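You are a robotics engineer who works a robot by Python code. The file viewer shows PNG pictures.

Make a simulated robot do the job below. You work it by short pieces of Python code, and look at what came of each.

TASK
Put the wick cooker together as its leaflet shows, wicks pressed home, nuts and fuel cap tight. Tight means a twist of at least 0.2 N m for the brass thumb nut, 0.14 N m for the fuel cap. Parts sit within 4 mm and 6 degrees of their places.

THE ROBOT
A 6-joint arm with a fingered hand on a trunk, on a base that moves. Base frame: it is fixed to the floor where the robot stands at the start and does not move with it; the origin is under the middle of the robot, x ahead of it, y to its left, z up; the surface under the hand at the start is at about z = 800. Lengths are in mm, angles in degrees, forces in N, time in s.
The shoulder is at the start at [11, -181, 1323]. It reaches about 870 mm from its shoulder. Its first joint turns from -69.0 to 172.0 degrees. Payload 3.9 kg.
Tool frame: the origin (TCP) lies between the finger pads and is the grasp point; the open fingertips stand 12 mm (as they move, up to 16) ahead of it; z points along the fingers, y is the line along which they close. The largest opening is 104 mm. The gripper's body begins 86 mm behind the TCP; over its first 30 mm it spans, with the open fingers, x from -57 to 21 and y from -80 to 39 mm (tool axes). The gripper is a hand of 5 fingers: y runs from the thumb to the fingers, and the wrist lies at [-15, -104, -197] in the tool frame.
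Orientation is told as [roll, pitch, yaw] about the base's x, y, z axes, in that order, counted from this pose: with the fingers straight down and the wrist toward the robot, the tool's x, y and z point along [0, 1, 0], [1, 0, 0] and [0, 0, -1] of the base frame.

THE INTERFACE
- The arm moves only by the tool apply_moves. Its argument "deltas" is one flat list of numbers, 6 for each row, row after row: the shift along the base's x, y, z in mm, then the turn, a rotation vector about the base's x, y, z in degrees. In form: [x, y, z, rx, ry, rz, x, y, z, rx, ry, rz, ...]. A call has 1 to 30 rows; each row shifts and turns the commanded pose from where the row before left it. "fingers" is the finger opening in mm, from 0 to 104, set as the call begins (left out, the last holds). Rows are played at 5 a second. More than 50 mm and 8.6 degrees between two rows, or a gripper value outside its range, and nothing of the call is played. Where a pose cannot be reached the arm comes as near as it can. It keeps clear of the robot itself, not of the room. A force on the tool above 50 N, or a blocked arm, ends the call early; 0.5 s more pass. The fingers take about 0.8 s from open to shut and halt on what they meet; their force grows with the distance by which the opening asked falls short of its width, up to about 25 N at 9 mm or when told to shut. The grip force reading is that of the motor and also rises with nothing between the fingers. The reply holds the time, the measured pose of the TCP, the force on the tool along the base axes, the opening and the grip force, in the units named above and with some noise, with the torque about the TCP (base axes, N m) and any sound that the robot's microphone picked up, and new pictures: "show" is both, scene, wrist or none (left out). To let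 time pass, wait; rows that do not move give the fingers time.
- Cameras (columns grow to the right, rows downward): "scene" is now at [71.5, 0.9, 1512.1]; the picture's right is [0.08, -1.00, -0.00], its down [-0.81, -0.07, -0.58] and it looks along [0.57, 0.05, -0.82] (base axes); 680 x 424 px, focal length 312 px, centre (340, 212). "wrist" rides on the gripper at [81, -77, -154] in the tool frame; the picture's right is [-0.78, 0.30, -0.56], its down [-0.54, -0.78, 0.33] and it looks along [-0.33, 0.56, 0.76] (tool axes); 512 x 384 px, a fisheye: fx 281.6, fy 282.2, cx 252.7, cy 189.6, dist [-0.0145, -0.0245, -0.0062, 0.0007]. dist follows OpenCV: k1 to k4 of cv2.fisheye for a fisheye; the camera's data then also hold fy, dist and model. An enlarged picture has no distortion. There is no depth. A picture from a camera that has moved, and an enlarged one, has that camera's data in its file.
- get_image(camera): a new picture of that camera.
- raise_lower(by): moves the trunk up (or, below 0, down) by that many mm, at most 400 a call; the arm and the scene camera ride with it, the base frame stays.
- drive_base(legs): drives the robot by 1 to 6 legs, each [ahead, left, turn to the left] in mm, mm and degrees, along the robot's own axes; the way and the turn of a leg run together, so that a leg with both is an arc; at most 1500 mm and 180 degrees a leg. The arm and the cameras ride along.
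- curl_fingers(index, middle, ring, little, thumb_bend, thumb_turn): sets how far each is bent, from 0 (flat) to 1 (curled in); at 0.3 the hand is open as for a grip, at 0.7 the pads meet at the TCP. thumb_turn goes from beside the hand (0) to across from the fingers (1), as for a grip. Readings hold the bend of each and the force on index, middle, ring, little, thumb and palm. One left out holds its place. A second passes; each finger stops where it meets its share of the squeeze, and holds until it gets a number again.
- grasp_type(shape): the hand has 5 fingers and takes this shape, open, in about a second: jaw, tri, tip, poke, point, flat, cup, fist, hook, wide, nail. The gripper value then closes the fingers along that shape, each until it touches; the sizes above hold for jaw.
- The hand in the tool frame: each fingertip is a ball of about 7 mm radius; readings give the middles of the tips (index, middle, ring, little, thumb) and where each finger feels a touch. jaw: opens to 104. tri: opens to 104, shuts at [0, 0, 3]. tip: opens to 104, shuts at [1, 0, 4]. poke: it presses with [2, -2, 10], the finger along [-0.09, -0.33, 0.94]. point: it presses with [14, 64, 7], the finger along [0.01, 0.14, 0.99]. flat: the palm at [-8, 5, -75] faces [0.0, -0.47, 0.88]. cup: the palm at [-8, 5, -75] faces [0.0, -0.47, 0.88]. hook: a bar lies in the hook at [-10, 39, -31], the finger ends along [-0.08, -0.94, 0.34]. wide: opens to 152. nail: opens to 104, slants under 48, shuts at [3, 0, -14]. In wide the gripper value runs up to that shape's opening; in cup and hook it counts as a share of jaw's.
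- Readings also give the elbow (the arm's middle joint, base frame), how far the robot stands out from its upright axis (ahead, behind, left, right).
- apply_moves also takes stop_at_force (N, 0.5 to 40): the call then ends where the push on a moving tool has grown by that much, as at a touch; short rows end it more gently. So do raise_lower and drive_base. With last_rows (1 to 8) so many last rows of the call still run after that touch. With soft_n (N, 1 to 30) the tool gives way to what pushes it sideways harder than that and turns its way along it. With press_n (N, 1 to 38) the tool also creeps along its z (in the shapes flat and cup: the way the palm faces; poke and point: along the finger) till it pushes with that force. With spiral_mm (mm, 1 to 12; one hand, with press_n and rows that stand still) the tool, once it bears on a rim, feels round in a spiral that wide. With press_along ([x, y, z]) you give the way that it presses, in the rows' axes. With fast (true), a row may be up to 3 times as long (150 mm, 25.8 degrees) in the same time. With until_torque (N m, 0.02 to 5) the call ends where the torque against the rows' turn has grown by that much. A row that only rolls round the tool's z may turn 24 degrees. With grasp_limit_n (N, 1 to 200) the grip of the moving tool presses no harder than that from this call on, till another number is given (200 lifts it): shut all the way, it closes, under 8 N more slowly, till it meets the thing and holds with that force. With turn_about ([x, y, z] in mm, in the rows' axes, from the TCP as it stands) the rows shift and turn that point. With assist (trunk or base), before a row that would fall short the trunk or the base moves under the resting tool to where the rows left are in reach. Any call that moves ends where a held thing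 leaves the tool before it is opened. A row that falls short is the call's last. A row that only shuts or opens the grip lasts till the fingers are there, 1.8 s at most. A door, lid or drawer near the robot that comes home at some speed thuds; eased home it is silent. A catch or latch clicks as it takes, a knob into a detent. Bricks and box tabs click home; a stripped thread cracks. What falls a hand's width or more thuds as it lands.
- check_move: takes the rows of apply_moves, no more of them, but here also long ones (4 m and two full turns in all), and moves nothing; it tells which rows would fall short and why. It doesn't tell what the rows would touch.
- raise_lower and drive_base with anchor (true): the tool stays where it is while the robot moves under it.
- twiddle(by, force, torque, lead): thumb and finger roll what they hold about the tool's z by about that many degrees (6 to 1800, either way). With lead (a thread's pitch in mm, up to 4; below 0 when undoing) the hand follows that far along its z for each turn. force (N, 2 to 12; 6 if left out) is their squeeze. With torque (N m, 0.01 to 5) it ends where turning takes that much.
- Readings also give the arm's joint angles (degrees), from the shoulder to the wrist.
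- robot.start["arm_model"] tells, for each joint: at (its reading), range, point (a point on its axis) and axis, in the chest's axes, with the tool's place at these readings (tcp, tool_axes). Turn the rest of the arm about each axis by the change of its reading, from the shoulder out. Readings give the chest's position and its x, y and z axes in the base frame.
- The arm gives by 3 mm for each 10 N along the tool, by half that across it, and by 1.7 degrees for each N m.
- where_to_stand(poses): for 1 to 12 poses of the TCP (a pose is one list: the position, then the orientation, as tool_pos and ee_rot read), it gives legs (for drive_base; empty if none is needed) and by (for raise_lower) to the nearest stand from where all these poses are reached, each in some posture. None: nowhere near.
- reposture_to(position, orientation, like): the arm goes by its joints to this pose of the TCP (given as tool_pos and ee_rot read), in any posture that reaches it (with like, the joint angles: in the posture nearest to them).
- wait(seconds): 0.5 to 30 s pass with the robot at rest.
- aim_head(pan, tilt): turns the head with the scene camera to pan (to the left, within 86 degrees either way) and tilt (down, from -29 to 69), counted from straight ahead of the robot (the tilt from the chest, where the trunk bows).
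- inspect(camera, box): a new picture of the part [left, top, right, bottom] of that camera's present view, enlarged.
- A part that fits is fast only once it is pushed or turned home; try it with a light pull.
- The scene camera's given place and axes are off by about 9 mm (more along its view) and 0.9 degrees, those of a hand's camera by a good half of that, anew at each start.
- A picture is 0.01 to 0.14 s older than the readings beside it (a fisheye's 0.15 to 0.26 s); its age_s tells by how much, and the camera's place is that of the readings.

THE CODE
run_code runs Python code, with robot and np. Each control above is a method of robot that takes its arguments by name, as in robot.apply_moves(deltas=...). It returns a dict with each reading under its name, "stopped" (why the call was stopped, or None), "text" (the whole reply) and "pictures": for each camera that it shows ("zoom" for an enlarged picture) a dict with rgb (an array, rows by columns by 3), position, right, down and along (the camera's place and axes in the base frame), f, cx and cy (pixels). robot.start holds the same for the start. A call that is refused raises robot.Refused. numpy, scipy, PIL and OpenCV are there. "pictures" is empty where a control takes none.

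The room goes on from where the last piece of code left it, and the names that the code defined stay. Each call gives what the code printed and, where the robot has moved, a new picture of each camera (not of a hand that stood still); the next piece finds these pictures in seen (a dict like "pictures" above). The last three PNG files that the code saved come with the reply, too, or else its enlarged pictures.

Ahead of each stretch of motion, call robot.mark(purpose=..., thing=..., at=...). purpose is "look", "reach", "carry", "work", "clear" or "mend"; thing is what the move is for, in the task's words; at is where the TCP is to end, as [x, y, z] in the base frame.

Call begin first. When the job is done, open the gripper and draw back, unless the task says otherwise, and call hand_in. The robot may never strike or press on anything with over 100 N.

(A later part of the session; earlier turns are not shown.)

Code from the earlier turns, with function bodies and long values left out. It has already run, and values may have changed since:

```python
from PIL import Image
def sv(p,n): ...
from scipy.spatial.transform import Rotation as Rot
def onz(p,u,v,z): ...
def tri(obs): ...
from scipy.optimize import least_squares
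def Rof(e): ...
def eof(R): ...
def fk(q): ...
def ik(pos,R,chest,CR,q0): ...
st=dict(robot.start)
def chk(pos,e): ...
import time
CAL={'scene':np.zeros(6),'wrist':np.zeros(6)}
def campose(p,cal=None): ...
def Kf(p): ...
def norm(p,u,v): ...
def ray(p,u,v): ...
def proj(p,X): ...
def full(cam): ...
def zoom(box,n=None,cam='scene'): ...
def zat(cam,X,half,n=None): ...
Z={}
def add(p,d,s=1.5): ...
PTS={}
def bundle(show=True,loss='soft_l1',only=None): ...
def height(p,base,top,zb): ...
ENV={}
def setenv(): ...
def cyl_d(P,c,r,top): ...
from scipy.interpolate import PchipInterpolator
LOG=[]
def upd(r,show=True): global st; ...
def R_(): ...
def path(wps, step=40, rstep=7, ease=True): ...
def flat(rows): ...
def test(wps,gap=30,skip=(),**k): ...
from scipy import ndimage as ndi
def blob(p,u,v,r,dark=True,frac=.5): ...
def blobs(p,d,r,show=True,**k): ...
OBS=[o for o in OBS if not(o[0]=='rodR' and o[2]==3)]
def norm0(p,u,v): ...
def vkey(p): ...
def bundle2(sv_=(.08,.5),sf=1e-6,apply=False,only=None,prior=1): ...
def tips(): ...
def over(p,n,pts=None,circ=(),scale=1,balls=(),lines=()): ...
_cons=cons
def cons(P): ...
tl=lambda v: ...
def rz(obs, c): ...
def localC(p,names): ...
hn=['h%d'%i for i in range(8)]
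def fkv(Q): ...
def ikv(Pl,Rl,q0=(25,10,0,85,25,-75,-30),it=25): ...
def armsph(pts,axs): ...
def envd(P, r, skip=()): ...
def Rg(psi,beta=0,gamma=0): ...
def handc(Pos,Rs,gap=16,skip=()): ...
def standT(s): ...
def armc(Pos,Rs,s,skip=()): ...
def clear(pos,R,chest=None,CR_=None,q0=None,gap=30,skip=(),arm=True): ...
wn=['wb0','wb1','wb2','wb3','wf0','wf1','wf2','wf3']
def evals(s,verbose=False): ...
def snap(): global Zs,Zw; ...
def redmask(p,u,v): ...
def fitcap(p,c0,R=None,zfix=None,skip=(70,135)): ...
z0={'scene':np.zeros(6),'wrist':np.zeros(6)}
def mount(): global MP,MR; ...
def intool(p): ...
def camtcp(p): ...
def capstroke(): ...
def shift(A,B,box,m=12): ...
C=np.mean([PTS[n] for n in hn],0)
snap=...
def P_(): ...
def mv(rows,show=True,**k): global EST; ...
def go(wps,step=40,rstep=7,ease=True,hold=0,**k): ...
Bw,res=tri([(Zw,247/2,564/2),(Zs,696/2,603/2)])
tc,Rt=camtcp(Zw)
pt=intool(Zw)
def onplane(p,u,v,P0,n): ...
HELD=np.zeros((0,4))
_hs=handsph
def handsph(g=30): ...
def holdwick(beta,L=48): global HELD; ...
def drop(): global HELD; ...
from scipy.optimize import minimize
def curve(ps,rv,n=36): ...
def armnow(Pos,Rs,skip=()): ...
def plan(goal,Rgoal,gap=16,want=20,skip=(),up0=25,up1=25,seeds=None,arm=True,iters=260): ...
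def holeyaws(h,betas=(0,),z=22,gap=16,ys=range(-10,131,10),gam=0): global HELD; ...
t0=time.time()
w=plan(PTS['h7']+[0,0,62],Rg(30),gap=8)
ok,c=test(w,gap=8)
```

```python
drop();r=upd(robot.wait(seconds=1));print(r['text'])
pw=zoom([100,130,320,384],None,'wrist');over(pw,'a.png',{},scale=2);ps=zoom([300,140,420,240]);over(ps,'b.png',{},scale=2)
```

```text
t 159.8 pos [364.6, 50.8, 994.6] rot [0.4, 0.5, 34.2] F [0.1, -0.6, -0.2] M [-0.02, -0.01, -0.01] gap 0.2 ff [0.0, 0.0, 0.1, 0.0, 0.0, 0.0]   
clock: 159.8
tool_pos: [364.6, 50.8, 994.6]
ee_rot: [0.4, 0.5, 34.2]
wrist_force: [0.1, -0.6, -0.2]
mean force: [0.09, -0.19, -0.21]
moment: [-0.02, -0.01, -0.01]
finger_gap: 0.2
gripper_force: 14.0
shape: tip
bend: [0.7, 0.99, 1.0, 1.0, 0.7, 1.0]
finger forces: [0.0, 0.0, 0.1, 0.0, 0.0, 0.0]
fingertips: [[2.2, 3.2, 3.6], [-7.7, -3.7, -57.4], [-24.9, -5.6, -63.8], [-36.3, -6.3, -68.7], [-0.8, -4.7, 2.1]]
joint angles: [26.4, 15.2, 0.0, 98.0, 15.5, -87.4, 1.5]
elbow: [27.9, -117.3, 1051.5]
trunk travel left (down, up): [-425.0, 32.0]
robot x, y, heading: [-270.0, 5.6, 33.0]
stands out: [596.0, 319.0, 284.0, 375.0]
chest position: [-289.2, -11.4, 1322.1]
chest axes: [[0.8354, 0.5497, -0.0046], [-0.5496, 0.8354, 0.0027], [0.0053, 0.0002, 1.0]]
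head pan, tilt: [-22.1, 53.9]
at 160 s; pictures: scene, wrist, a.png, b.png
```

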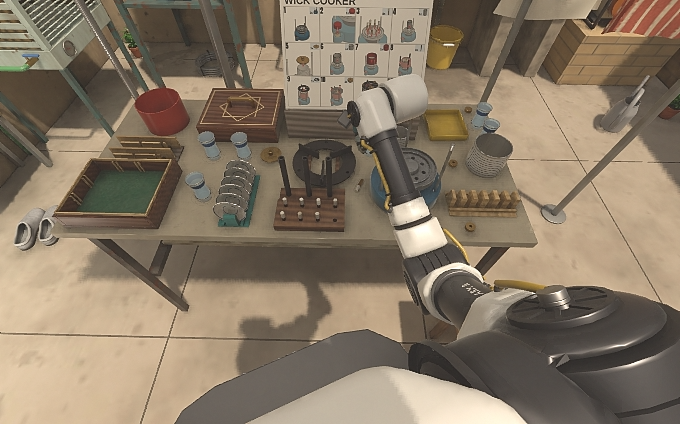

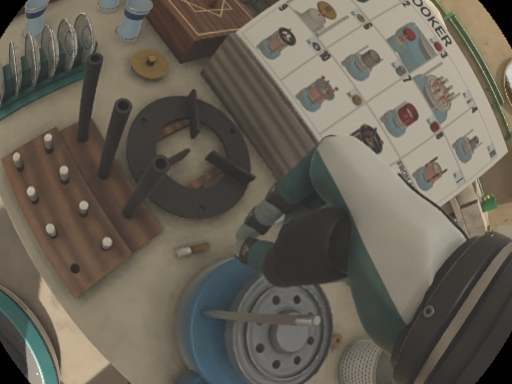

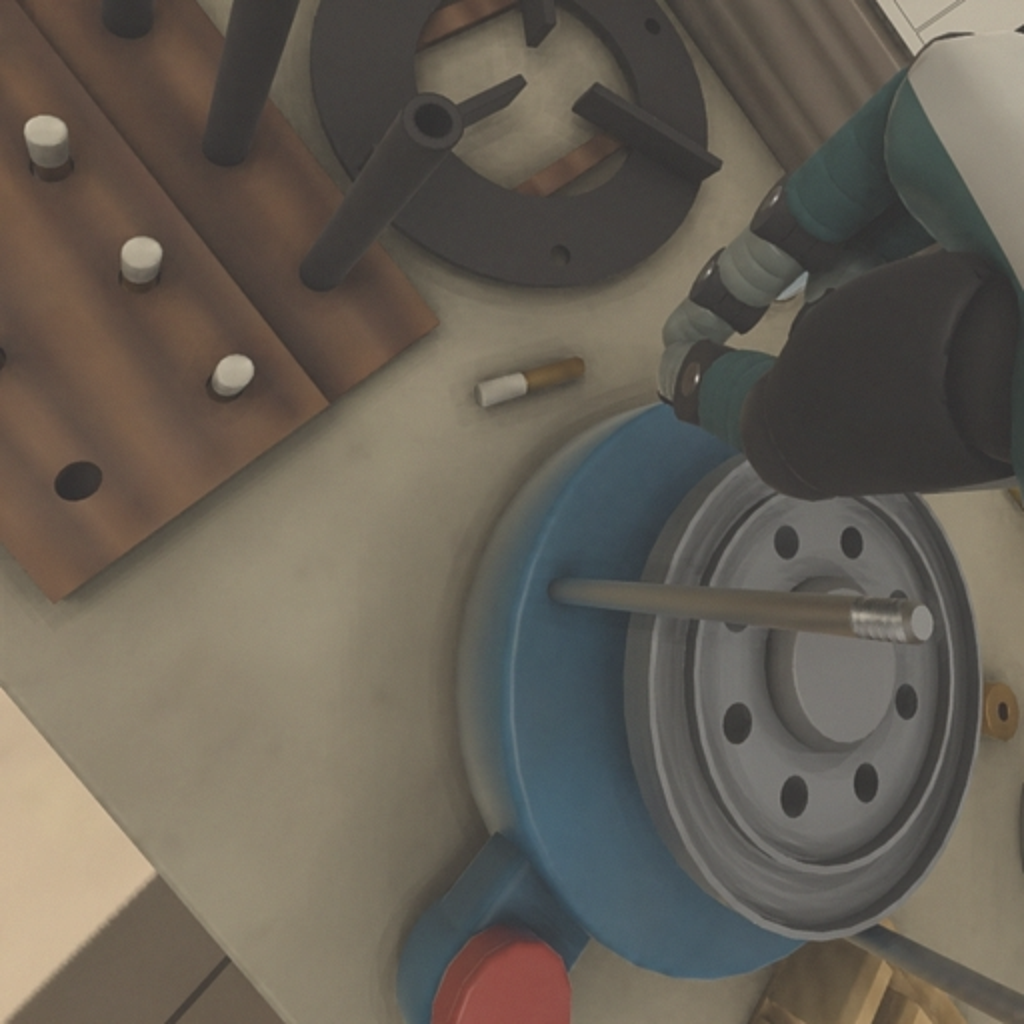

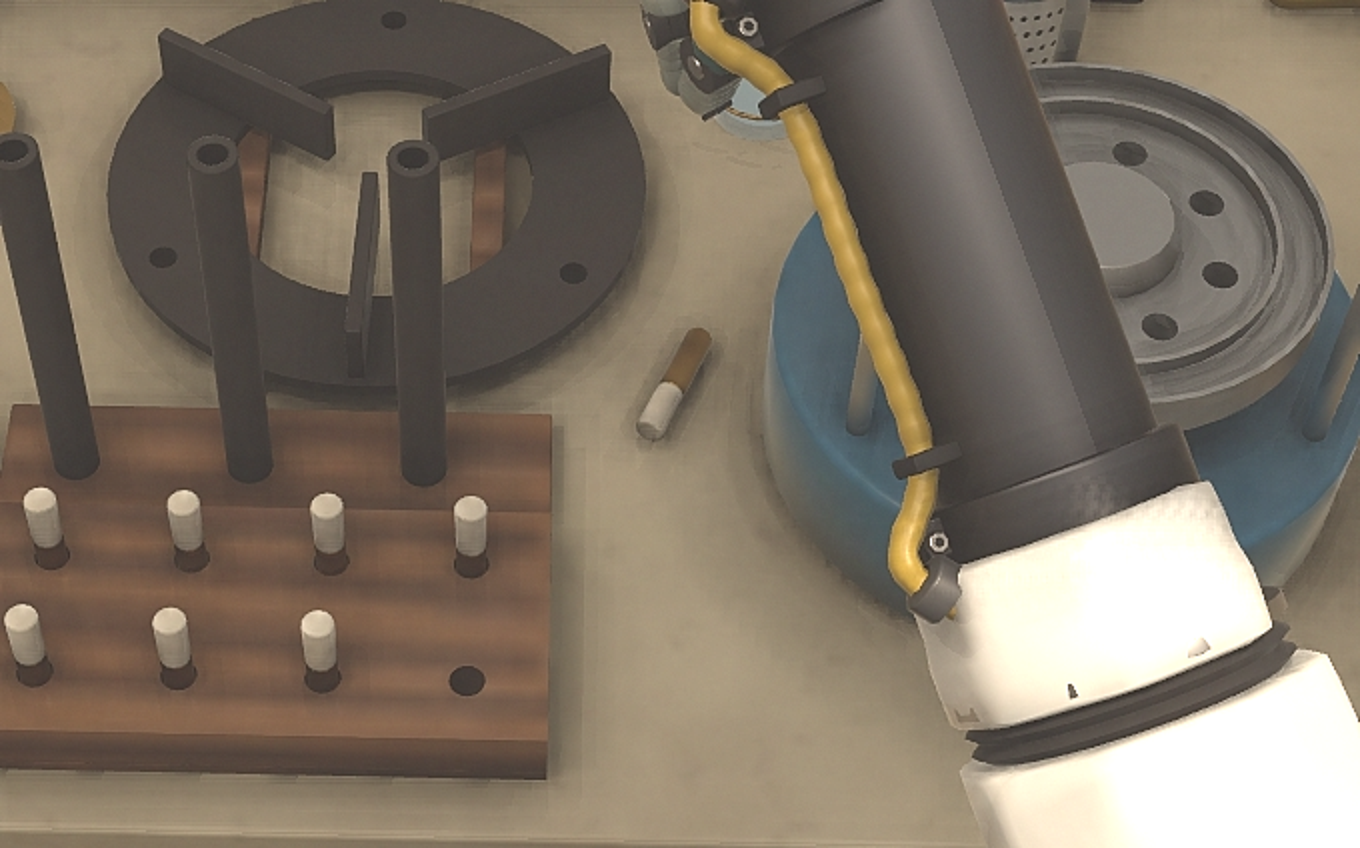

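```python
ps_=ps;a=onz(ps,650/2,427/2,805);b=onz(ps,700/2,337/2,805);print('fallen scene',a,b,np.linalg.norm(a-b))
a=onz(pw,479/2,396/2,805);b=onz(pw,583/2,367/2,805);print('fallen wrist',a,b,np.linalg.norm(a-b));FALL=(a,b)
print(mount())
for l in LOG[-9:]: print(l['clock'],l['finger_gap'],l['fingertips'][0],l['fingertips'][4],l.get('touch'))
p=intool(Z['k2w']);c,ab=blob(p,64.5,289.5,30);print(c,ab)
for z in (73,75,77): print('hole k2',onplane(p,*c,[0,0,z],[0,0,1]))
p=intool(Z['k0w'])
for z in (18,19.5,21): print('top k0',onplane(p,202.5,252,[0,0,z],[0,0,1]))
for z in (3,4,5): print('index ball',onplane(p,299,114,[0,0,z],[0,0,1]))
p=intool(Z['k1w'])
over(p,'a.png',{},scale=2,circ=[([-1.5,-.3,-3],5),([-1.5,-.3,19],5),([0,.5,30.5],5.5)],balls=[([1.3,7.9,4.2],7),([.1,-10.8,2.6],7)])
p=intool(Z['k0w']);l=[l for l in LOG if l['clock']==152.3][0]
over(p,'b.png',{},scale=2,balls=[(l['fingertips'][0],7),(l['fingertips'][4],7)])
```

```text
fallen scene [386.9  59.1 805. ] [431.6  47.9 805. ] 46.10286090087849
fallen wrist [385.8  57.6 805. ] [434.2  45.1 805. ] 50.00594373257307
(array([  81.8,  -77.2, -154.6]), array([0.8, 0.6, 0.9]), [0.085, 0.104, 0.068])
145.6 29.0 [1.6, 21.1, 3.9] [1.0, -23.4, 2.3] [[1.9, 18.3, 3.2], None, None, None, [0.5, -18.8, 0.3]]
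147.0 28.9 [2.0, 21.1, 4.1] [0.4, -23.0, 2.8] [[2.3, 17.3, 2.9], None, None, None, [1.0, -18.9, 0.8]]
149.5 43.0 [-0.1, 29.2, 4.3] [0.0, -29.0, 3.1] [[2.3, 17.3, 2.9], None, None, None, [1.0, -18.9, 0.8]]
152.3 25.0 [0.1, 18.3, 4.0] [0.0, -19.6, 2.5] [[2.3, 17.3, 2.9], None, None, None, [1.0, -18.9, 0.8]]
154.1 25.0 [0.1, 18.3, 4.0] [0.0, -19.6, 2.5] [[2.3, 17.3, 2.9], None, None, None, [1.0, -18.9, 0.8]]
155.6 6.6 [1.3, 7.9, 4.2] [0.1, -10.8, 2.6] [[0.3, 4.4, 4.4], None, None, None, [-1.3, -6.4, 2.9]]
156.8 6.6 [1.3, 7.9, 4.2] [0.1, -10.8, 2.6] [[-0.2, 4.8, 3.8], None, None, None, [-1.0, -5.7, 2.8]]
158.6 0.2 [2.0, 6.2, 4.1] [-0.4, -7.0, 2.6] [[-0.2, 4.8, 3.8], None, None, None, [-1.0, -5.7, 2.8]]
159.8 0.2 [2.2, 3.2, 3.6] [-0.8, -4.7, 2.1] [[-0.2, 4.8, 3.8], None, None, None, [-1.0, -5.7, 2.8]]
(70.19436645507812, 290.51129150390625) (61.775856018066406, 79.33145141601562)
hole k2 [-3.2  3.6 73. ]
hole k2 [-3.9  4.3 75. ]
hole k2 [-4.6  5.  77. ]
top k0 [-0.4 -0.6 18. ]
top k0 [-1.   0.1 19.5]
top k0 [-1.7  0.7 21. ]
index ball [-0.5 19.7  3. ]
index ball [-1.  20.3  4. ]
index ball [-1.5 20.9  5. ]
at 160 s; pictures: a.png, b.png
```

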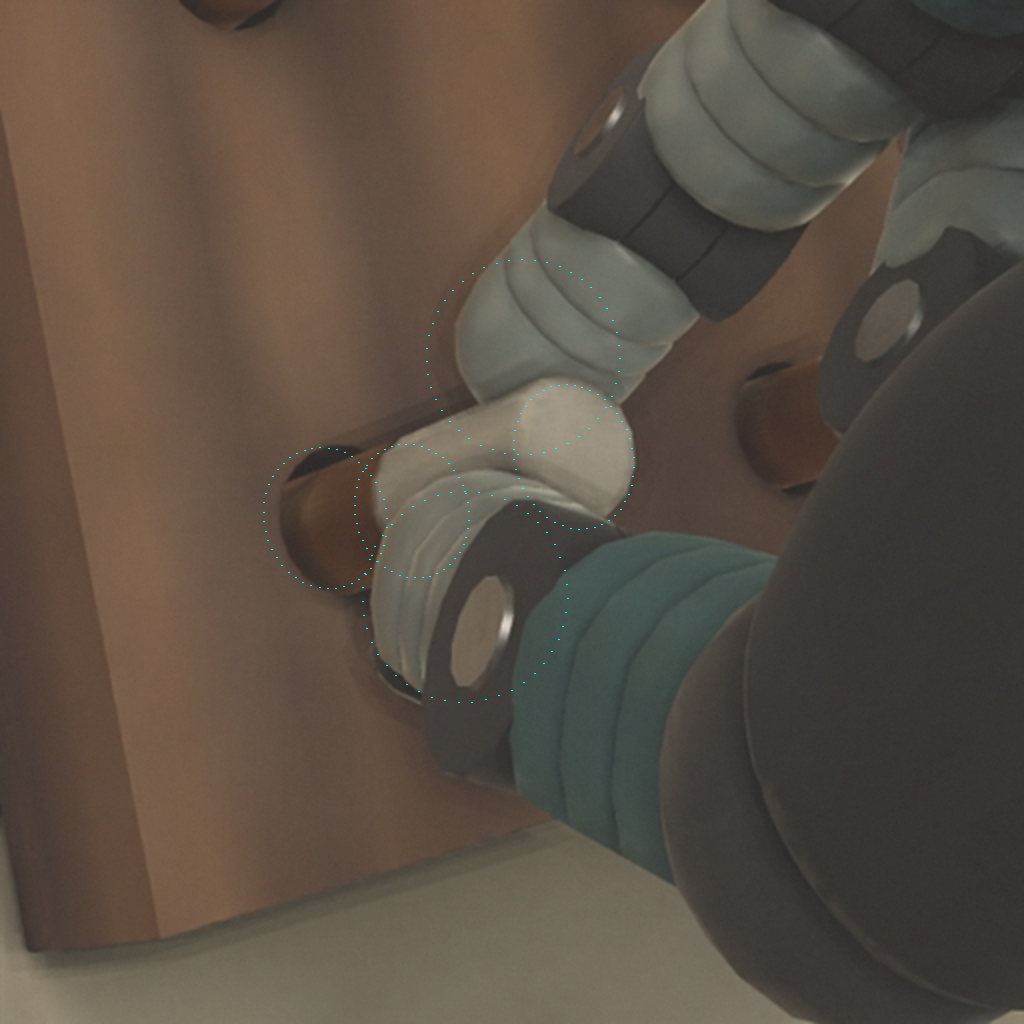

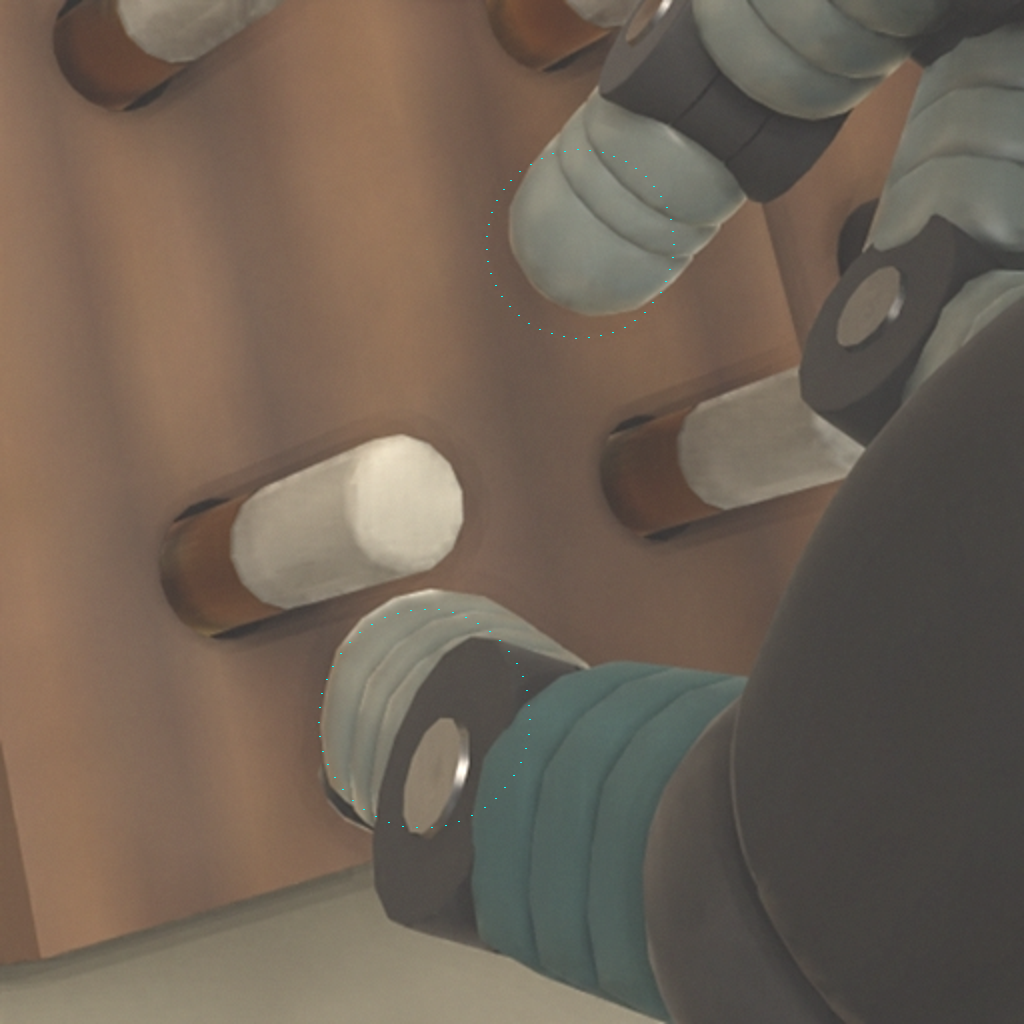

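```python
CK={'c':C[:2].copy(),'th':0.}
ang0=np.mean([(np.degrees(np.arctan2(*(PTS[n]-C)[1::-1]))+45*i+180)%360-180 for i,n in enumerate(hn)]);RH=np.mean([np.linalg.norm((PTS[n]-C)[:2]) for n in hn])
RRod=np.mean([np.linalg.norm((PTS[n]-C)[:2]) for n in('rodB','rodL','rodR')]);print(ang0,RH,RRod,[np.degrees(np.arctan2(*(PTS[n]-C)[1::-1])).round(1) for n in('rodB','rodL','rodR','neck')])
CK['th']=ang0-22.5
def pol(r,a,z,c=None,th=None):
    c=CK['c'] if c is None else c;th=CK['th'] if th is None else th
    return np.array([c[0]+r*np.cos(np.radians(a+th)),c[1]+r*np.sin(np.radians(a+th)),z])
PLACED={}
def setcooker(c,th):
    global C
    CK['c']=np.array(c,float);CK['th']=th;C=np.r_[c,900.]
    for i,n in enumerate(hn): PTS[n]=pol(RH,22.5-45*i,900)
    for n,a in(('rodB',0),('rodL',120),('rodR',240)): PTS[n]=pol(RRod,a,1027);ENV[n]=(PTS[n][:2],4,1028)
    PTS['rodLb']=pol(RRod,120,856);PTS['rodRb']=pol(RRod,240,856);PTS['neck']=pol(128.5,180,858.5)
    ENV['boss']=(C[:2],24.5,910.5);ENV['burner']=(C[:2],75,905);ENV['tank']=(C[:2],100,857);ENV['cap']=(PTS['neck'][:2],20,864)
    for n,z in PLACED.items(): ENV[n]=(PTS[n][:2],5,z)
def hole_obs(p,names,search=5):
    g=ndi.gaussian_filter(p['rgb'].astype(float).mean(2),1);H,W=g.shape;out={}
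    a=np.linspace(0,2*np.pi,24,endpoint=False);U=np.c_[np.cos(a),np.sin(a),0*a]
    def samp(Q):
        uv=proj(p,Q);return ndi.map_coordinates(g,uv[:,::-1].T,order=1,mode='nearest')
    names=[n for n in names if (proj(p,PTS[n]+9*U)>0).all() and (proj(p,PTS[n]+9*U)<[W,H]).all()]
    best=max(((sum(np.percentile(samp(PTS[n]+[dx,dy,0]+7*U)-samp(PTS[n]+[dx,dy,0]+4.3*U),30) for n in names),dx,dy) for dx in np.arange(-search,search+.1,1) for dy in np.arange(-search,search+.1,1)))
    for n in names:
        X=PTS[n]+[best[1],best[2],0];rr=np.linspace(3.3,7.7,45);E=[]
        for u in U:
            v=samp(X+rr[:,None]*u);dv=np.gradient(v);i=dv.argmax()
            if 2<i<42 and v[-6:].mean()>1.25*v[:6].mean():
                w=np.maximum(0,dv[i-3:i+4]);E.append(X+u*np.dot(w,rr[i-3:i+4])/w.sum())
        if len(E)<15: continue
        E=np.array(E);s=least_squares(lambda x:np.linalg.norm(E[:,:2]-x[:2],axis=1)-x[2],np.r_[X[:2],5.5],loss='soft_l1',f_scale=.15)
        if np.median(np.abs(s.fun))<.15 and 5<s.x[2]<6.1: out[n]=proj(p,np.r_[s.x[:2],900])
    return out
def fitcooker(p,names=None,freez=True):
    ob=hole_obs(p,[n for n in hn if n not in PLACED] if names is None else names)
    if len(ob)==0: return None
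    def f(x):
        r=np.concatenate([(onz(p,*uv,900+x[3])-pol(RH,22.5-45*int(n[1]),900+x[3],x[:2],x[2]))[:2]/.08 for n,uv in ob.items()])
        return np.r_[r,(x[2]-CK['th'])/1.,x[3]/(.8 if freez else .01)]
    s=least_squares(f,np.r_[CK['c'],CK['th'],0]);print(p['cam'],list(ob),'c,th,dz',s.x.round(2).tolist(),'rms',(np.std(s.fun[:-2])*.08).round(2));return s.x
x1=fitcooker(pw);x2=fitcooker(ps);x3=fitcooker(Z['s10'])
setcooker((x1[:2]+x2[:2])/2,(x1[2]+x2[2])/2);over(pw,'a.png',scale=2)
ENV['fall']=((FALL[0]+FALL[1])[:2]/2,25,811)
robot.mark(purpose='reach',thing='wick',at=[249.4,143.5,853])
def xdir(psi): return Rg(psi)[:,0]
w=plan(PTS['wf2']+[0,0,20]-1.2*xdir(66),Rg(66),gap=24,up1=15);print([(p.round(),eof(R).round()) for p,R in w])
ok,c=test(w,gap=24)
if ok and c>=7:
    go(w,fingers=22,hold=2);snap('k4');over(Zw,'b.png',scale=2)
```

```text
31.952165069488398 41.06211371107881 86.163975712141 [np.float64(9.6), np.float64(129.7), np.float64(-110.6), np.float64(-170.5)]
wrist ['h0', 'h2', 'h3', 'h4', 'h5', 'h7'] c,th,dz [415.06, -78.44, 9.98, 0.12] rms 0.04
scene ['h1', 'h2', 'h3', 'h4'] c,th,dz [414.46, -76.87, 10.12, 0.51] rms 0.06
scene ['h1', 'h2', 'h3', 'h4'] c,th,dz [414.63, -76.72, 10.13, 0.28] rms 0.08
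[(array([299., 108., 974.]), array([ 0.,  0., 50.])), (array([297., 110., 973.]), array([ 0.,  0., 50.])), (array([251., 143., 890.]), array([ 0.,  0., 66.])), (array([251., 143., 875.]), array([ 0.,  0., 66.]))]
8 rows; every row is in reach ; clear [(13, 'wf2', 'hand31'), (24, 'wf1', 'hand0'), (26, 'tube2', 'hand0'), (29, 'tube2', 'hand2')] q [ 15.   0.   0.  96.  20. -79. -31.]
t 162.0 pos [249.6, 141.5, 872.2] rot [-0.1, -0.2, 66.2] F [0.0, 0.5, 0.4] M [0.01, 0.0, -0.02] gap 20.9 ff [0.0, 0.0, 0.0, 0.0, 0.0, 0.0]
at 162 s; pictures: scene, wrist, a.png, b.png
```

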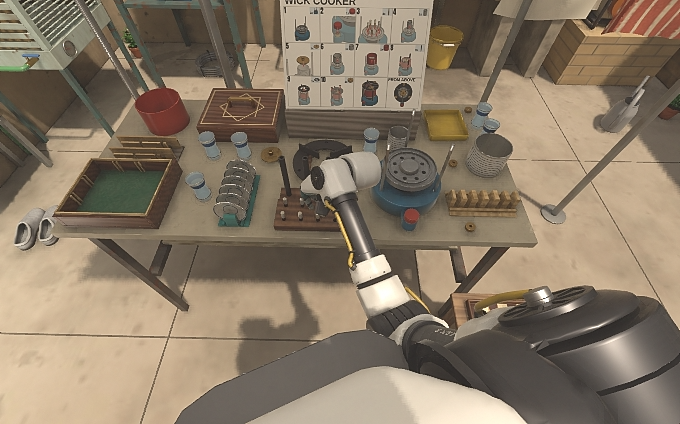

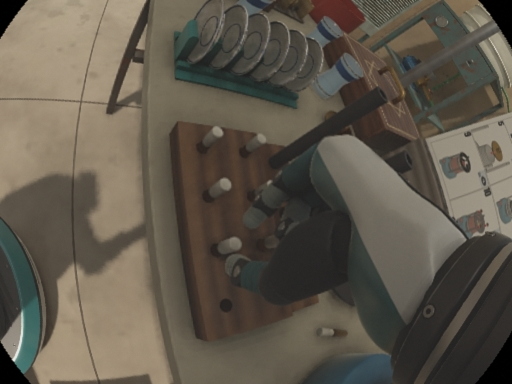

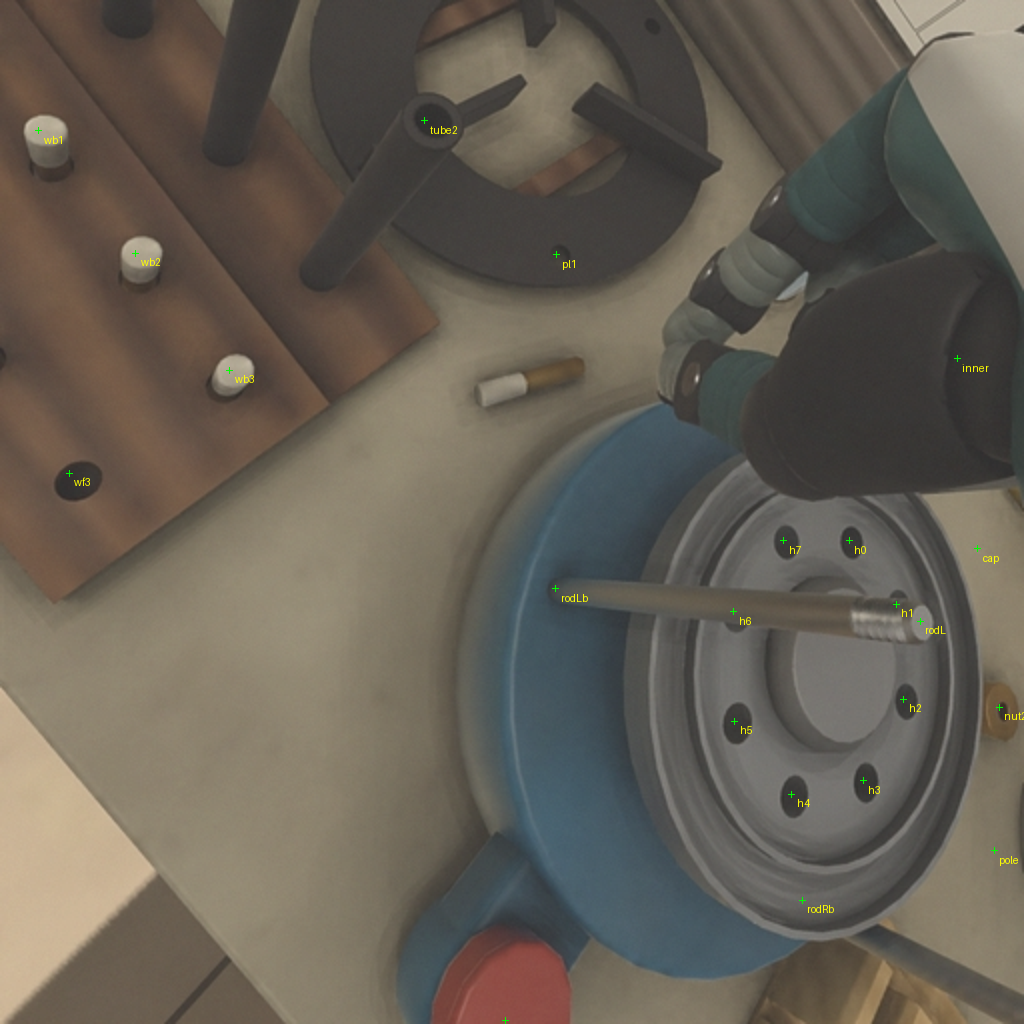

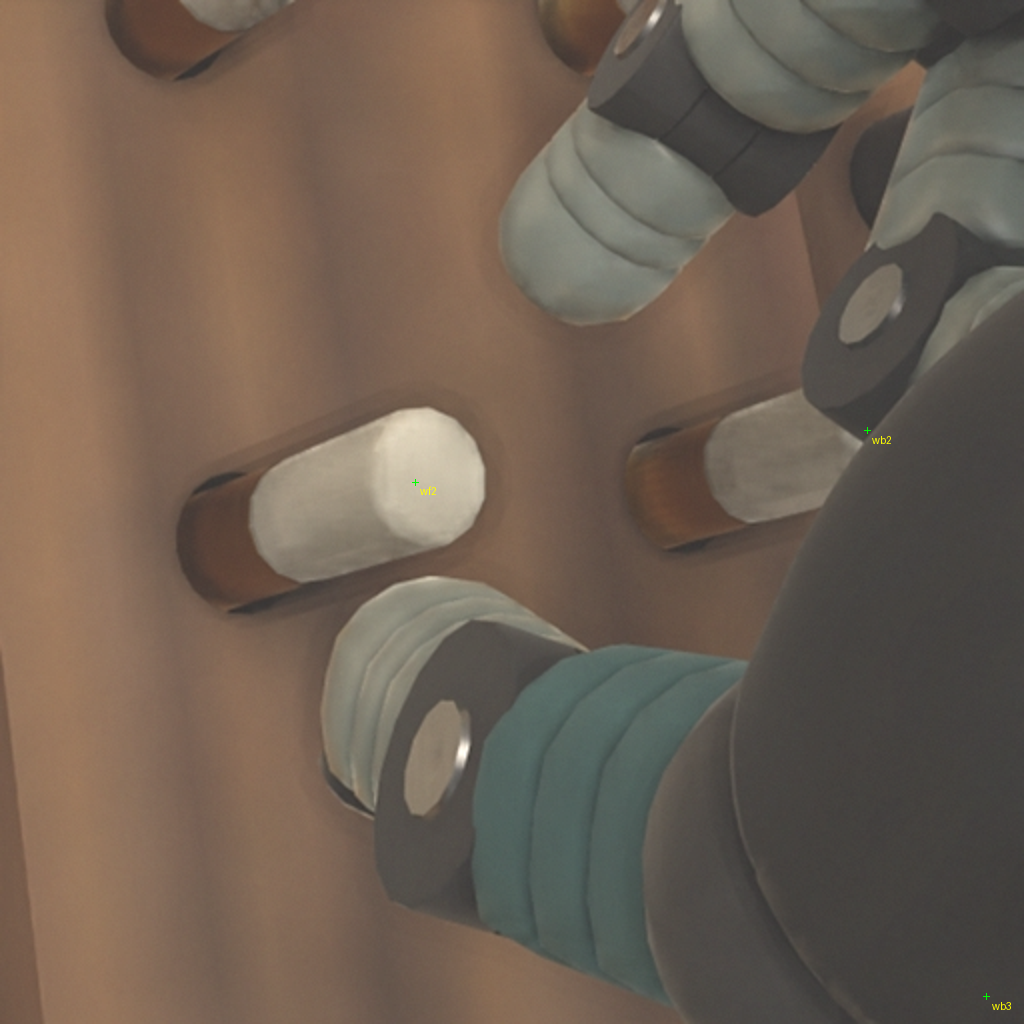

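```python
def fitball(p,uv,r,angs=(70,215)):
    g=ndi.gaussian_filter(p['rgb'].astype(float),(.8,.8,0));E=[]
    for a in np.radians(np.linspace(*angs,25)):
        u=np.array([np.cos(a),np.sin(a)]);rr=np.linspace(r-7,r+7,57);Q=np.array(uv)+rr[:,None]*u
        v=np.array([ndi.map_coordinates(g[...,c],Q[:,::-1].T,order=1) for c in range(3)]);d=np.linalg.norm(np.gradient(v,axis=1),axis=0);E.append(Q[d.argmax()])
    E=np.array(E);s=least_squares(lambda x:np.linalg.norm(E-x[:2],axis=1)-x[2],np.r_[uv,r],loss='soft_l1',f_scale=.5);return s.x
lg=lambda t:[l for l in LOG if l['clock']==t][0]
TOB=[]
for p,uv,r_,t in((Z['w2a'],(285,156),24,5.8),(Z['w3a'],(254,94),33,8.4),(Z['k0w'],(299,114),43,152.3),(Z['k4w'],(293.5,119),43,162.0),(Z['cap3'],(286,116),33,139.5)):
    x=fitball(p,uv,r_);f_=np.array(lg(t)['fingertips'][0]);q=intool(p);o,Rm=campose(q);dep=(f_-o)@Rm[:,2]
    print(x,f_,lg(t)['finger_gap'],'resid mm',(x[:2]-proj(q,f_))*dep/p['f'],'r',round(x[2]*dep/p['f'],2));TOB.append((q,x[:2],f_))
```

```text
[285.5 154.2  25.4] [ 0.1 35.5  3.7] 55.7 resid mm [ 1.  -0.4] r 6.56
[251.8  95.4  32.9] [ 0.1 35.5  3.7] 55.7 resid mm [ 1.1 -0.3] r 6.8
[299.1 112.2  45. ] [ 0.1 18.3  4. ] 25.0 resid mm [ 1.4 -1.4] r 6.73
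[294.9 116.1  45.8] [ 0.4 18.5  4. ] 20.9 resid mm [ 1.  -0.5] r 6.84
[285.  116.3  32.6] [ 0.1 30.5  4.1] 45.6 resid mm [ 1.1 -0.2] r 6.64
at 162 s; pictures: none, as the robot has not moved
```

```python
def bundle3(sv_=(.1,.9)):
    names=sorted({o[0] for o in OBS});ni={n:i for i,n in enumerate(names)};keys=[];V=[]
    for o in OBS:
        k=[i for i,(c,p) in enumerate(keys) if c==o[1]['cam'] and np.linalg.norm(p-o[1]['position'])<3]
        if not k: keys.append((o[1]['cam'],np.array(o[1]['position'])));k=[len(keys)-1]
        V.append(k[0])
    V=np.array(V);nv=len(keys);I=np.array([ni[o[0]] for o in OBS]);cam=np.array([o[1]['cam']=='wrist' for o in OBS]).astype(int)
    O=np.array([campose(o[1],z0)[0] for o in OBS]);RR=np.array([campose(o[1],z0)[1] for o in OBS])
    N=np.array([norm0(o[1],o[2],o[3]) for o in OBS]);Wt=np.array([o[1]['f']/o[4] for o in OBS]);sc=np.array([.01,.01,.01,1,1,1]);k0=12+6*nv
    def f(x):
        cc=x[:12].reshape(2,6)*sc;c=cc[cam]+(x[12:k0].reshape(nv,6)*sc)[V];P=x[k0:].reshape(-1,3)
        Y=np.einsum('ni,nij->nj',P[I]-O,RR)-c[:,3:];Y=np.einsum('ni,nij->nj',Y,Rot.from_rotvec(c[:,:3]).as_matrix())
        r=list(((Y[:,:2]/Y[:,2:]-N)*Wt[:,None]).ravel())+list(x[:6]/[.9,.9,.9,5,5,8])+list(x[6:12]/[.55,.55,.55,3,3,4.5])
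        r+=list((x[12:k0].reshape(nv,6)/np.array([sv_[0]*1.745]*3+[sv_[1]]*3)).ravel())
        for q,uv,ft in TOB:
            o,Rm=campose(q,{'wrist':cc[1]});Y=(ft-o)@Rm;r+=list((Y[:2]-norm0(q,*uv)*Y[2])/.35)
        Pd={n:P[i] for n,i in ni.items()}
        return np.array(r+_cons(Pd)+[(Pd['tabFR'][2]-800.3)/.7,(Pd['nut2'][2]-811)/1.5])
    x0=np.r_[CAL['scene']/sc,CAL['wrist']/sc,np.zeros(6*nv),np.concatenate([PTS[n] for n in names])]
    s=least_squares(f,x0,max_nfev=50,x_scale='jac');print('cost',s.cost,s.x[:12].round(2).tolist())
    CAL['scene']=s.x[:6]*sc;CAL['wrist']=s.x[6:12]*sc
    for n,i in ni.items(): PTS[n]=s.x[k0+3*i:k0+3+3*i].copy()
add(Z['k0w'],dict(wf3=(203,251.5)),2);add(Z['k4w'],dict(wf2=(213.5,238.5)),2)
add(pw,dict(wb1=(46/2,132/2),wb2=(141/2,253/2),wb3=(235/2,372/2),tube2=(433/2,121/2),pl1=(560/2,255/2)),1.5)
bundle3()
for n in wn+['h0','rodB','cap','nut2','tube2']: print(n,PTS[n],end='; ')
for q,uv,f_ in TOB: print((uv-proj(q,f_))*200/q['f'],end=' ')
print();x1=fitcooker(pw);x2=fitcooker(ps);setcooker((x1[:2]+x2[:2])/2,(x1[2]+x2[2])/2)
tc,Rt=camtcp(Zw);X=onz(Zw,213.5,238.5,PTS['wf2'][2]);print(X,tc,P_(),'in tool',Rt.T@(X-tc))
```

```text
cost 41.210219977056205 [-0.98, 1.2, 0.45, 11.92, 1.83, -16.19, -0.39, 0.61, 0.08, 2.19, -0.21, -0.53]
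wb0 [279.3 241.5 853.5]; wb1 [286.9 196.2 853.8]; wb2 [294.4 150.8 853.6]; wb3 [302.1 105.7 853.4]; wf0 [233.9 233.6 854.8]; wf1 [241.3 188.2 854.8]; wf2 [249.1 143.1 854.7]; wf3 [256.9  98.2 853.6]; h0 [442.9 -56.8 900. ]; rodB [ 493.1  -64.2 1025.6]; cap [ 591.  -158.5  813.3]; nut2 [ 550.4 -225.6  811.4]; tube2 [350.3 132.  957. ]; [-0.1  0.2] [0.  0.3] [ 0.3 -0.8] [-0.2  0. ] [-0.   0.3] 
wrist ['h0', 'h2', 'h3', 'h4', 'h5', 'h7'] c,th,dz [413.55, -78.21, 9.95, 0.21] rms 0.06
scene ['h1', 'h2', 'h3', 'h4'] c,th,dz [414.15, -77.48, 10.04, -0.34] rms 0.07
[249.2 143.3 854.7] [249.6 142.9 870.8] [250.  142.2 873.4] in tool [ 0.6  0.2 16.1]
at 162 s; pictures: none, as the robot has not moved
```

```python
EST=np.array([249.6,142.4,871.7])
mv([[0,.4,-6,0,0,0],[0,.3,-9,0,0,0],[0,0,-5,0,0,0]]);snap('k5')
r=mv(np.zeros((1,6)),fingers=0,grasp_limit_n=5);print(r['fingertips'][::4],r.get('touch')[::4]);snap('k6')
r=mv([[0,0,4,0,0,0],[0,0,4,0,0,0]]);print(r['fingertips'][::4],r.get('touch')[::4]);snap('k7')
r=upd(robot.wait(seconds=2));print(r['fingertips'][::4],r.get('touch')[::4]);snap('k8')
def strip(keys,n,box=(100,110,400,380),sc=1.5):
    x0,y0,x1,y1=box;ims=[Z[k+'w']['rgb'][y0:y1,x0:x1] for k in keys]
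    if len(ims)==4: A=np.concatenate([np.concatenate(ims[:2],1),np.concatenate(ims[2:],1)],0)
    else: A=np.concatenate(ims,1)
    Image.fromarray(np.clip(A*1.35,0,255).astype(np.uint8)).resize((int(A.shape[1]*sc),int(A.shape[0]*sc)),Image.BICUBIC).save(n)
strip(['k5','k6','k7','k8'],'a.png',sc=2)
print('top shift 7->8',shift(Z['k7w']['rgb'],Z['k8w']['rgb'],(250,185,320,240)),'index',shift(Z['k7w']['rgb'],Z['k8w']['rgb'],(240,60,340,170)))
```

```text
t 163.0 pos [249.8, 142.9, 852.9] rot [-0.1, -0.3, 66.2] F [0.1, -0.4, 0.7] M [-0.01, 0.01, -0.03] gap 20.9 ff [0.1, 0.0, 0.0, 0.1, 0.1, 0.0]   
t 164.2 pos [249.8, 143.2, 852.5] rot [0.0, -0.3, 66.2] F [-0.1, 0.6, 1.2] M [-0.02, -0.01, 0.01] gap 6.7 ff [4.8, 0.0, 0.0, 0.0, 4.8, 0.0]   
[[0.4, 8.4, 3.2], [0.7, -13.3, 3.5]] [[-0.6, 3.8, 4.7], [-0.9, -7.4, 2.9]]
t 165.0 pos [249.6, 144.2, 861.0] rot [-0.1, -0.3, 66.2] F [-1.2, -0.2, 0.9] M [0.0, -0.02, 0.01] gap 3.1 ff [5.3, 0.1, 0.1, 0.0, 5.3, 0.0]   
[[0.7, 7.0, 4.6], [-0.2, -11.7, 2.9]] [[-0.5, 3.9, 5.0], [-1.1, -7.4, 2.6]]
t 167.0 pos [249.7, 144.1, 860.8] rot [0.0, -0.2, 66.2] F [-0.6, -0.5, 0.2] M [0.0, 0.0, -0.01] gap 2.7 ff [5.3, 0.0, 0.0, 0.1, 5.0, 0.0]   
[[0.7, 7.0, 4.6], [-0.4, -13.5, 3.0]] [[-0.2, 2.8, 4.6], [-0.6, -7.2, 3.2]]
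top shift 7->8 (np.float64(-1.9), np.float64(-0.02), 0.95) index (np.float64(-0.13), np.float64(0.26), 0.99)
at 167 s; pictures: scene, wrist, a.png
```

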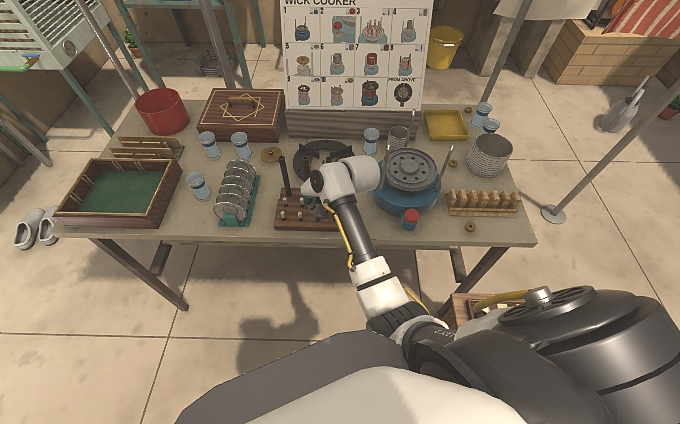

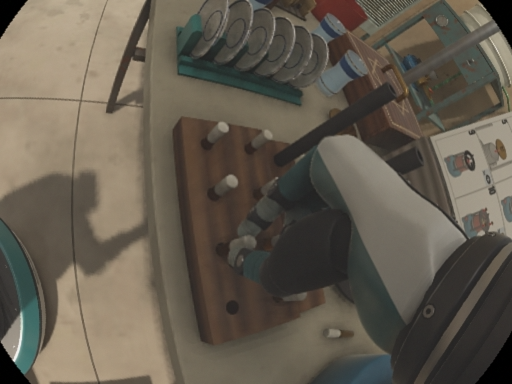

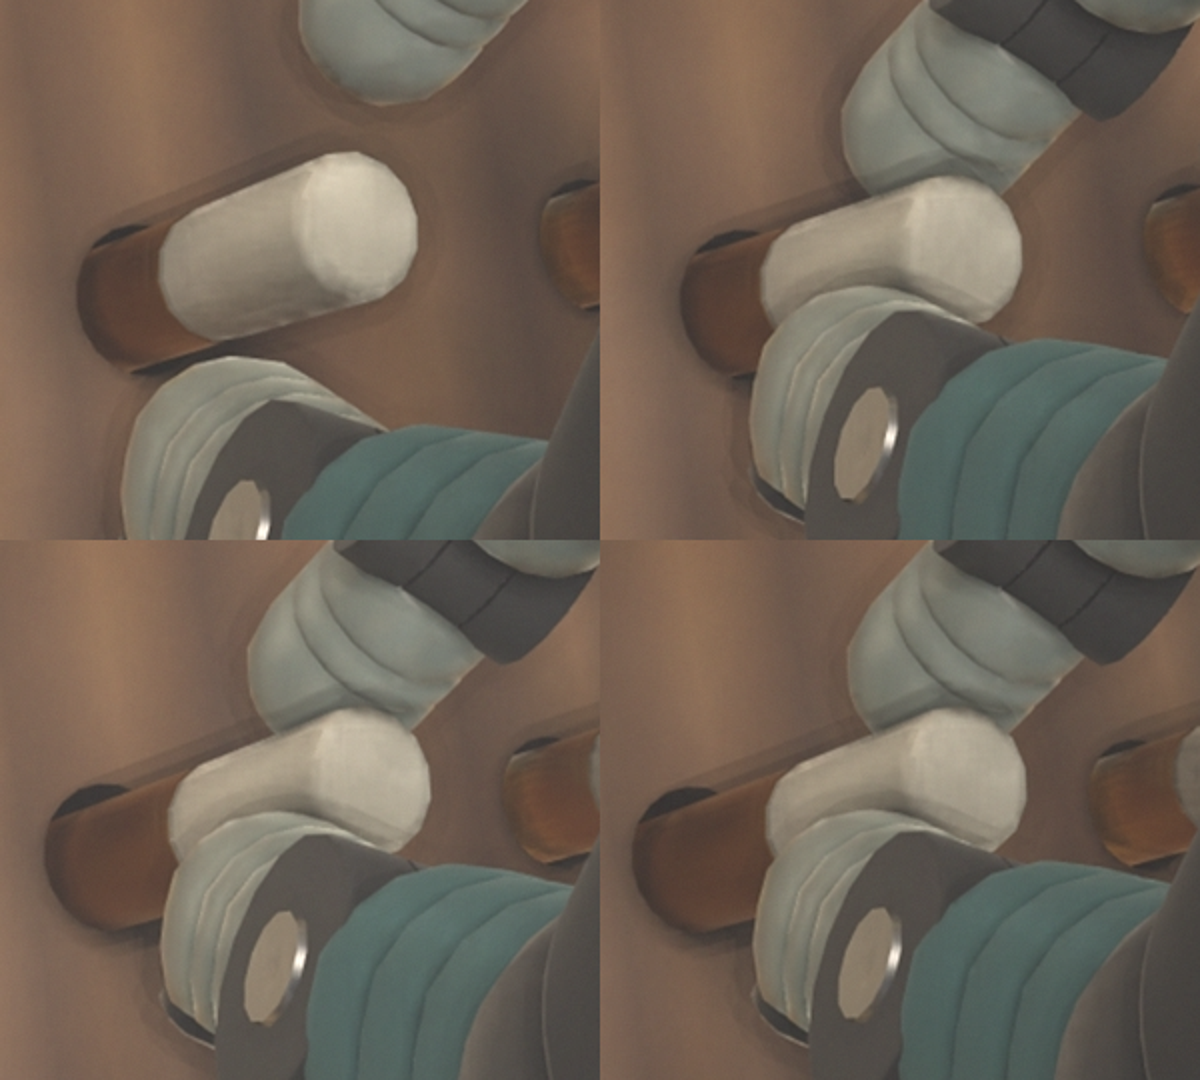

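```python
ENV.pop('wf2');holdwick(0,50)
robot.mark(purpose='carry',thing='wick',at=[float(x) for x in PTS['h7']+[0,0,25]])
r=mv([[0,-.5,8,0,0,0],[0,0,14,0,0,0],[0,0,16,0,0,0],[0,0,12,0,0,0]]);print(r['fingertips'][::4],r.get('touch')[::4]);snap('k9')
print('top shift',shift(Z['k8w']['rgb'],Z['k9w']['rgb'],(250,185,320,240)));over(Zw,'c.png',{})
w=plan(PTS['h7']+[0,0,62],Rg(30),gap=8);print([(p.round(),eof(R).round()) for p,R in w])
ok,c=test(w,gap=8,step=25,rstep=5)
if ok and c>=5:
    r=go(w,hold=2,step=25,rstep=5);print(r['fingertips'][::4],r.get('touch'));snap('k10')
    Zd=zoom([135,165,315,345],None,'wrist');over(Zd,'a.png',scale=2);over(Zw,'b.png',scale=2)
```

```text
t 168.2 pos [251.3, 142.4, 910.7] rot [-0.1, -0.3, 66.2] F [-0.4, 0.1, -0.4] M [0.0, -0.02, -0.03] gap 2.7 ff [5.2, 0.1, 0.0, 0.0, 5.0, 0.1]   
[[0.7, 7.0, 4.6], [-0.4, -13.5, 3.0]] [[0.0, 2.4, 4.9], [-0.2, -7.1, 3.4]]
top shift (np.float64(0.2), np.float64(-0.03), 0.89)
[(array([332.,  90., 985.]), array([-0., -0., 45.])), (array([ 393.,   51., 1026.]), array([-0., -0., 32.])), (array([423., -38., 987.]), array([ 0.,  0., 30.])), (array([423., -38., 962.]), array([ 0.,  0., 30.]))]
15 rows; every row is in reach ; clear [(7, 'burner', 'hand66'), (13, 'boss', 'hand66'), (16, 'rodL', 'hand36'), (21, 'tube2', 'hand3')] q [ 25.  29.   0.  86.  28. -74.   1.]
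t 171.7 pos [422.9, -38.2, 962.8] rot [-0.1, 0.3, 30.0] F [-0.3, 0.8, 0.1] M [0.02, 0.0, 0.0] gap 2.7 ff [5.2, 0.0, 0.0, 0.0, 5.0, 0.0]   
[[0.7, 7.0, 4.6], [-0.4, -13.5, 3.0]] [[-0.4, 2.8, 5.3], None, None, None, [-1.0, -7.6, 2.7]]
at 172 s; pictures: scene, wrist, c.png, a.png, b.png
```

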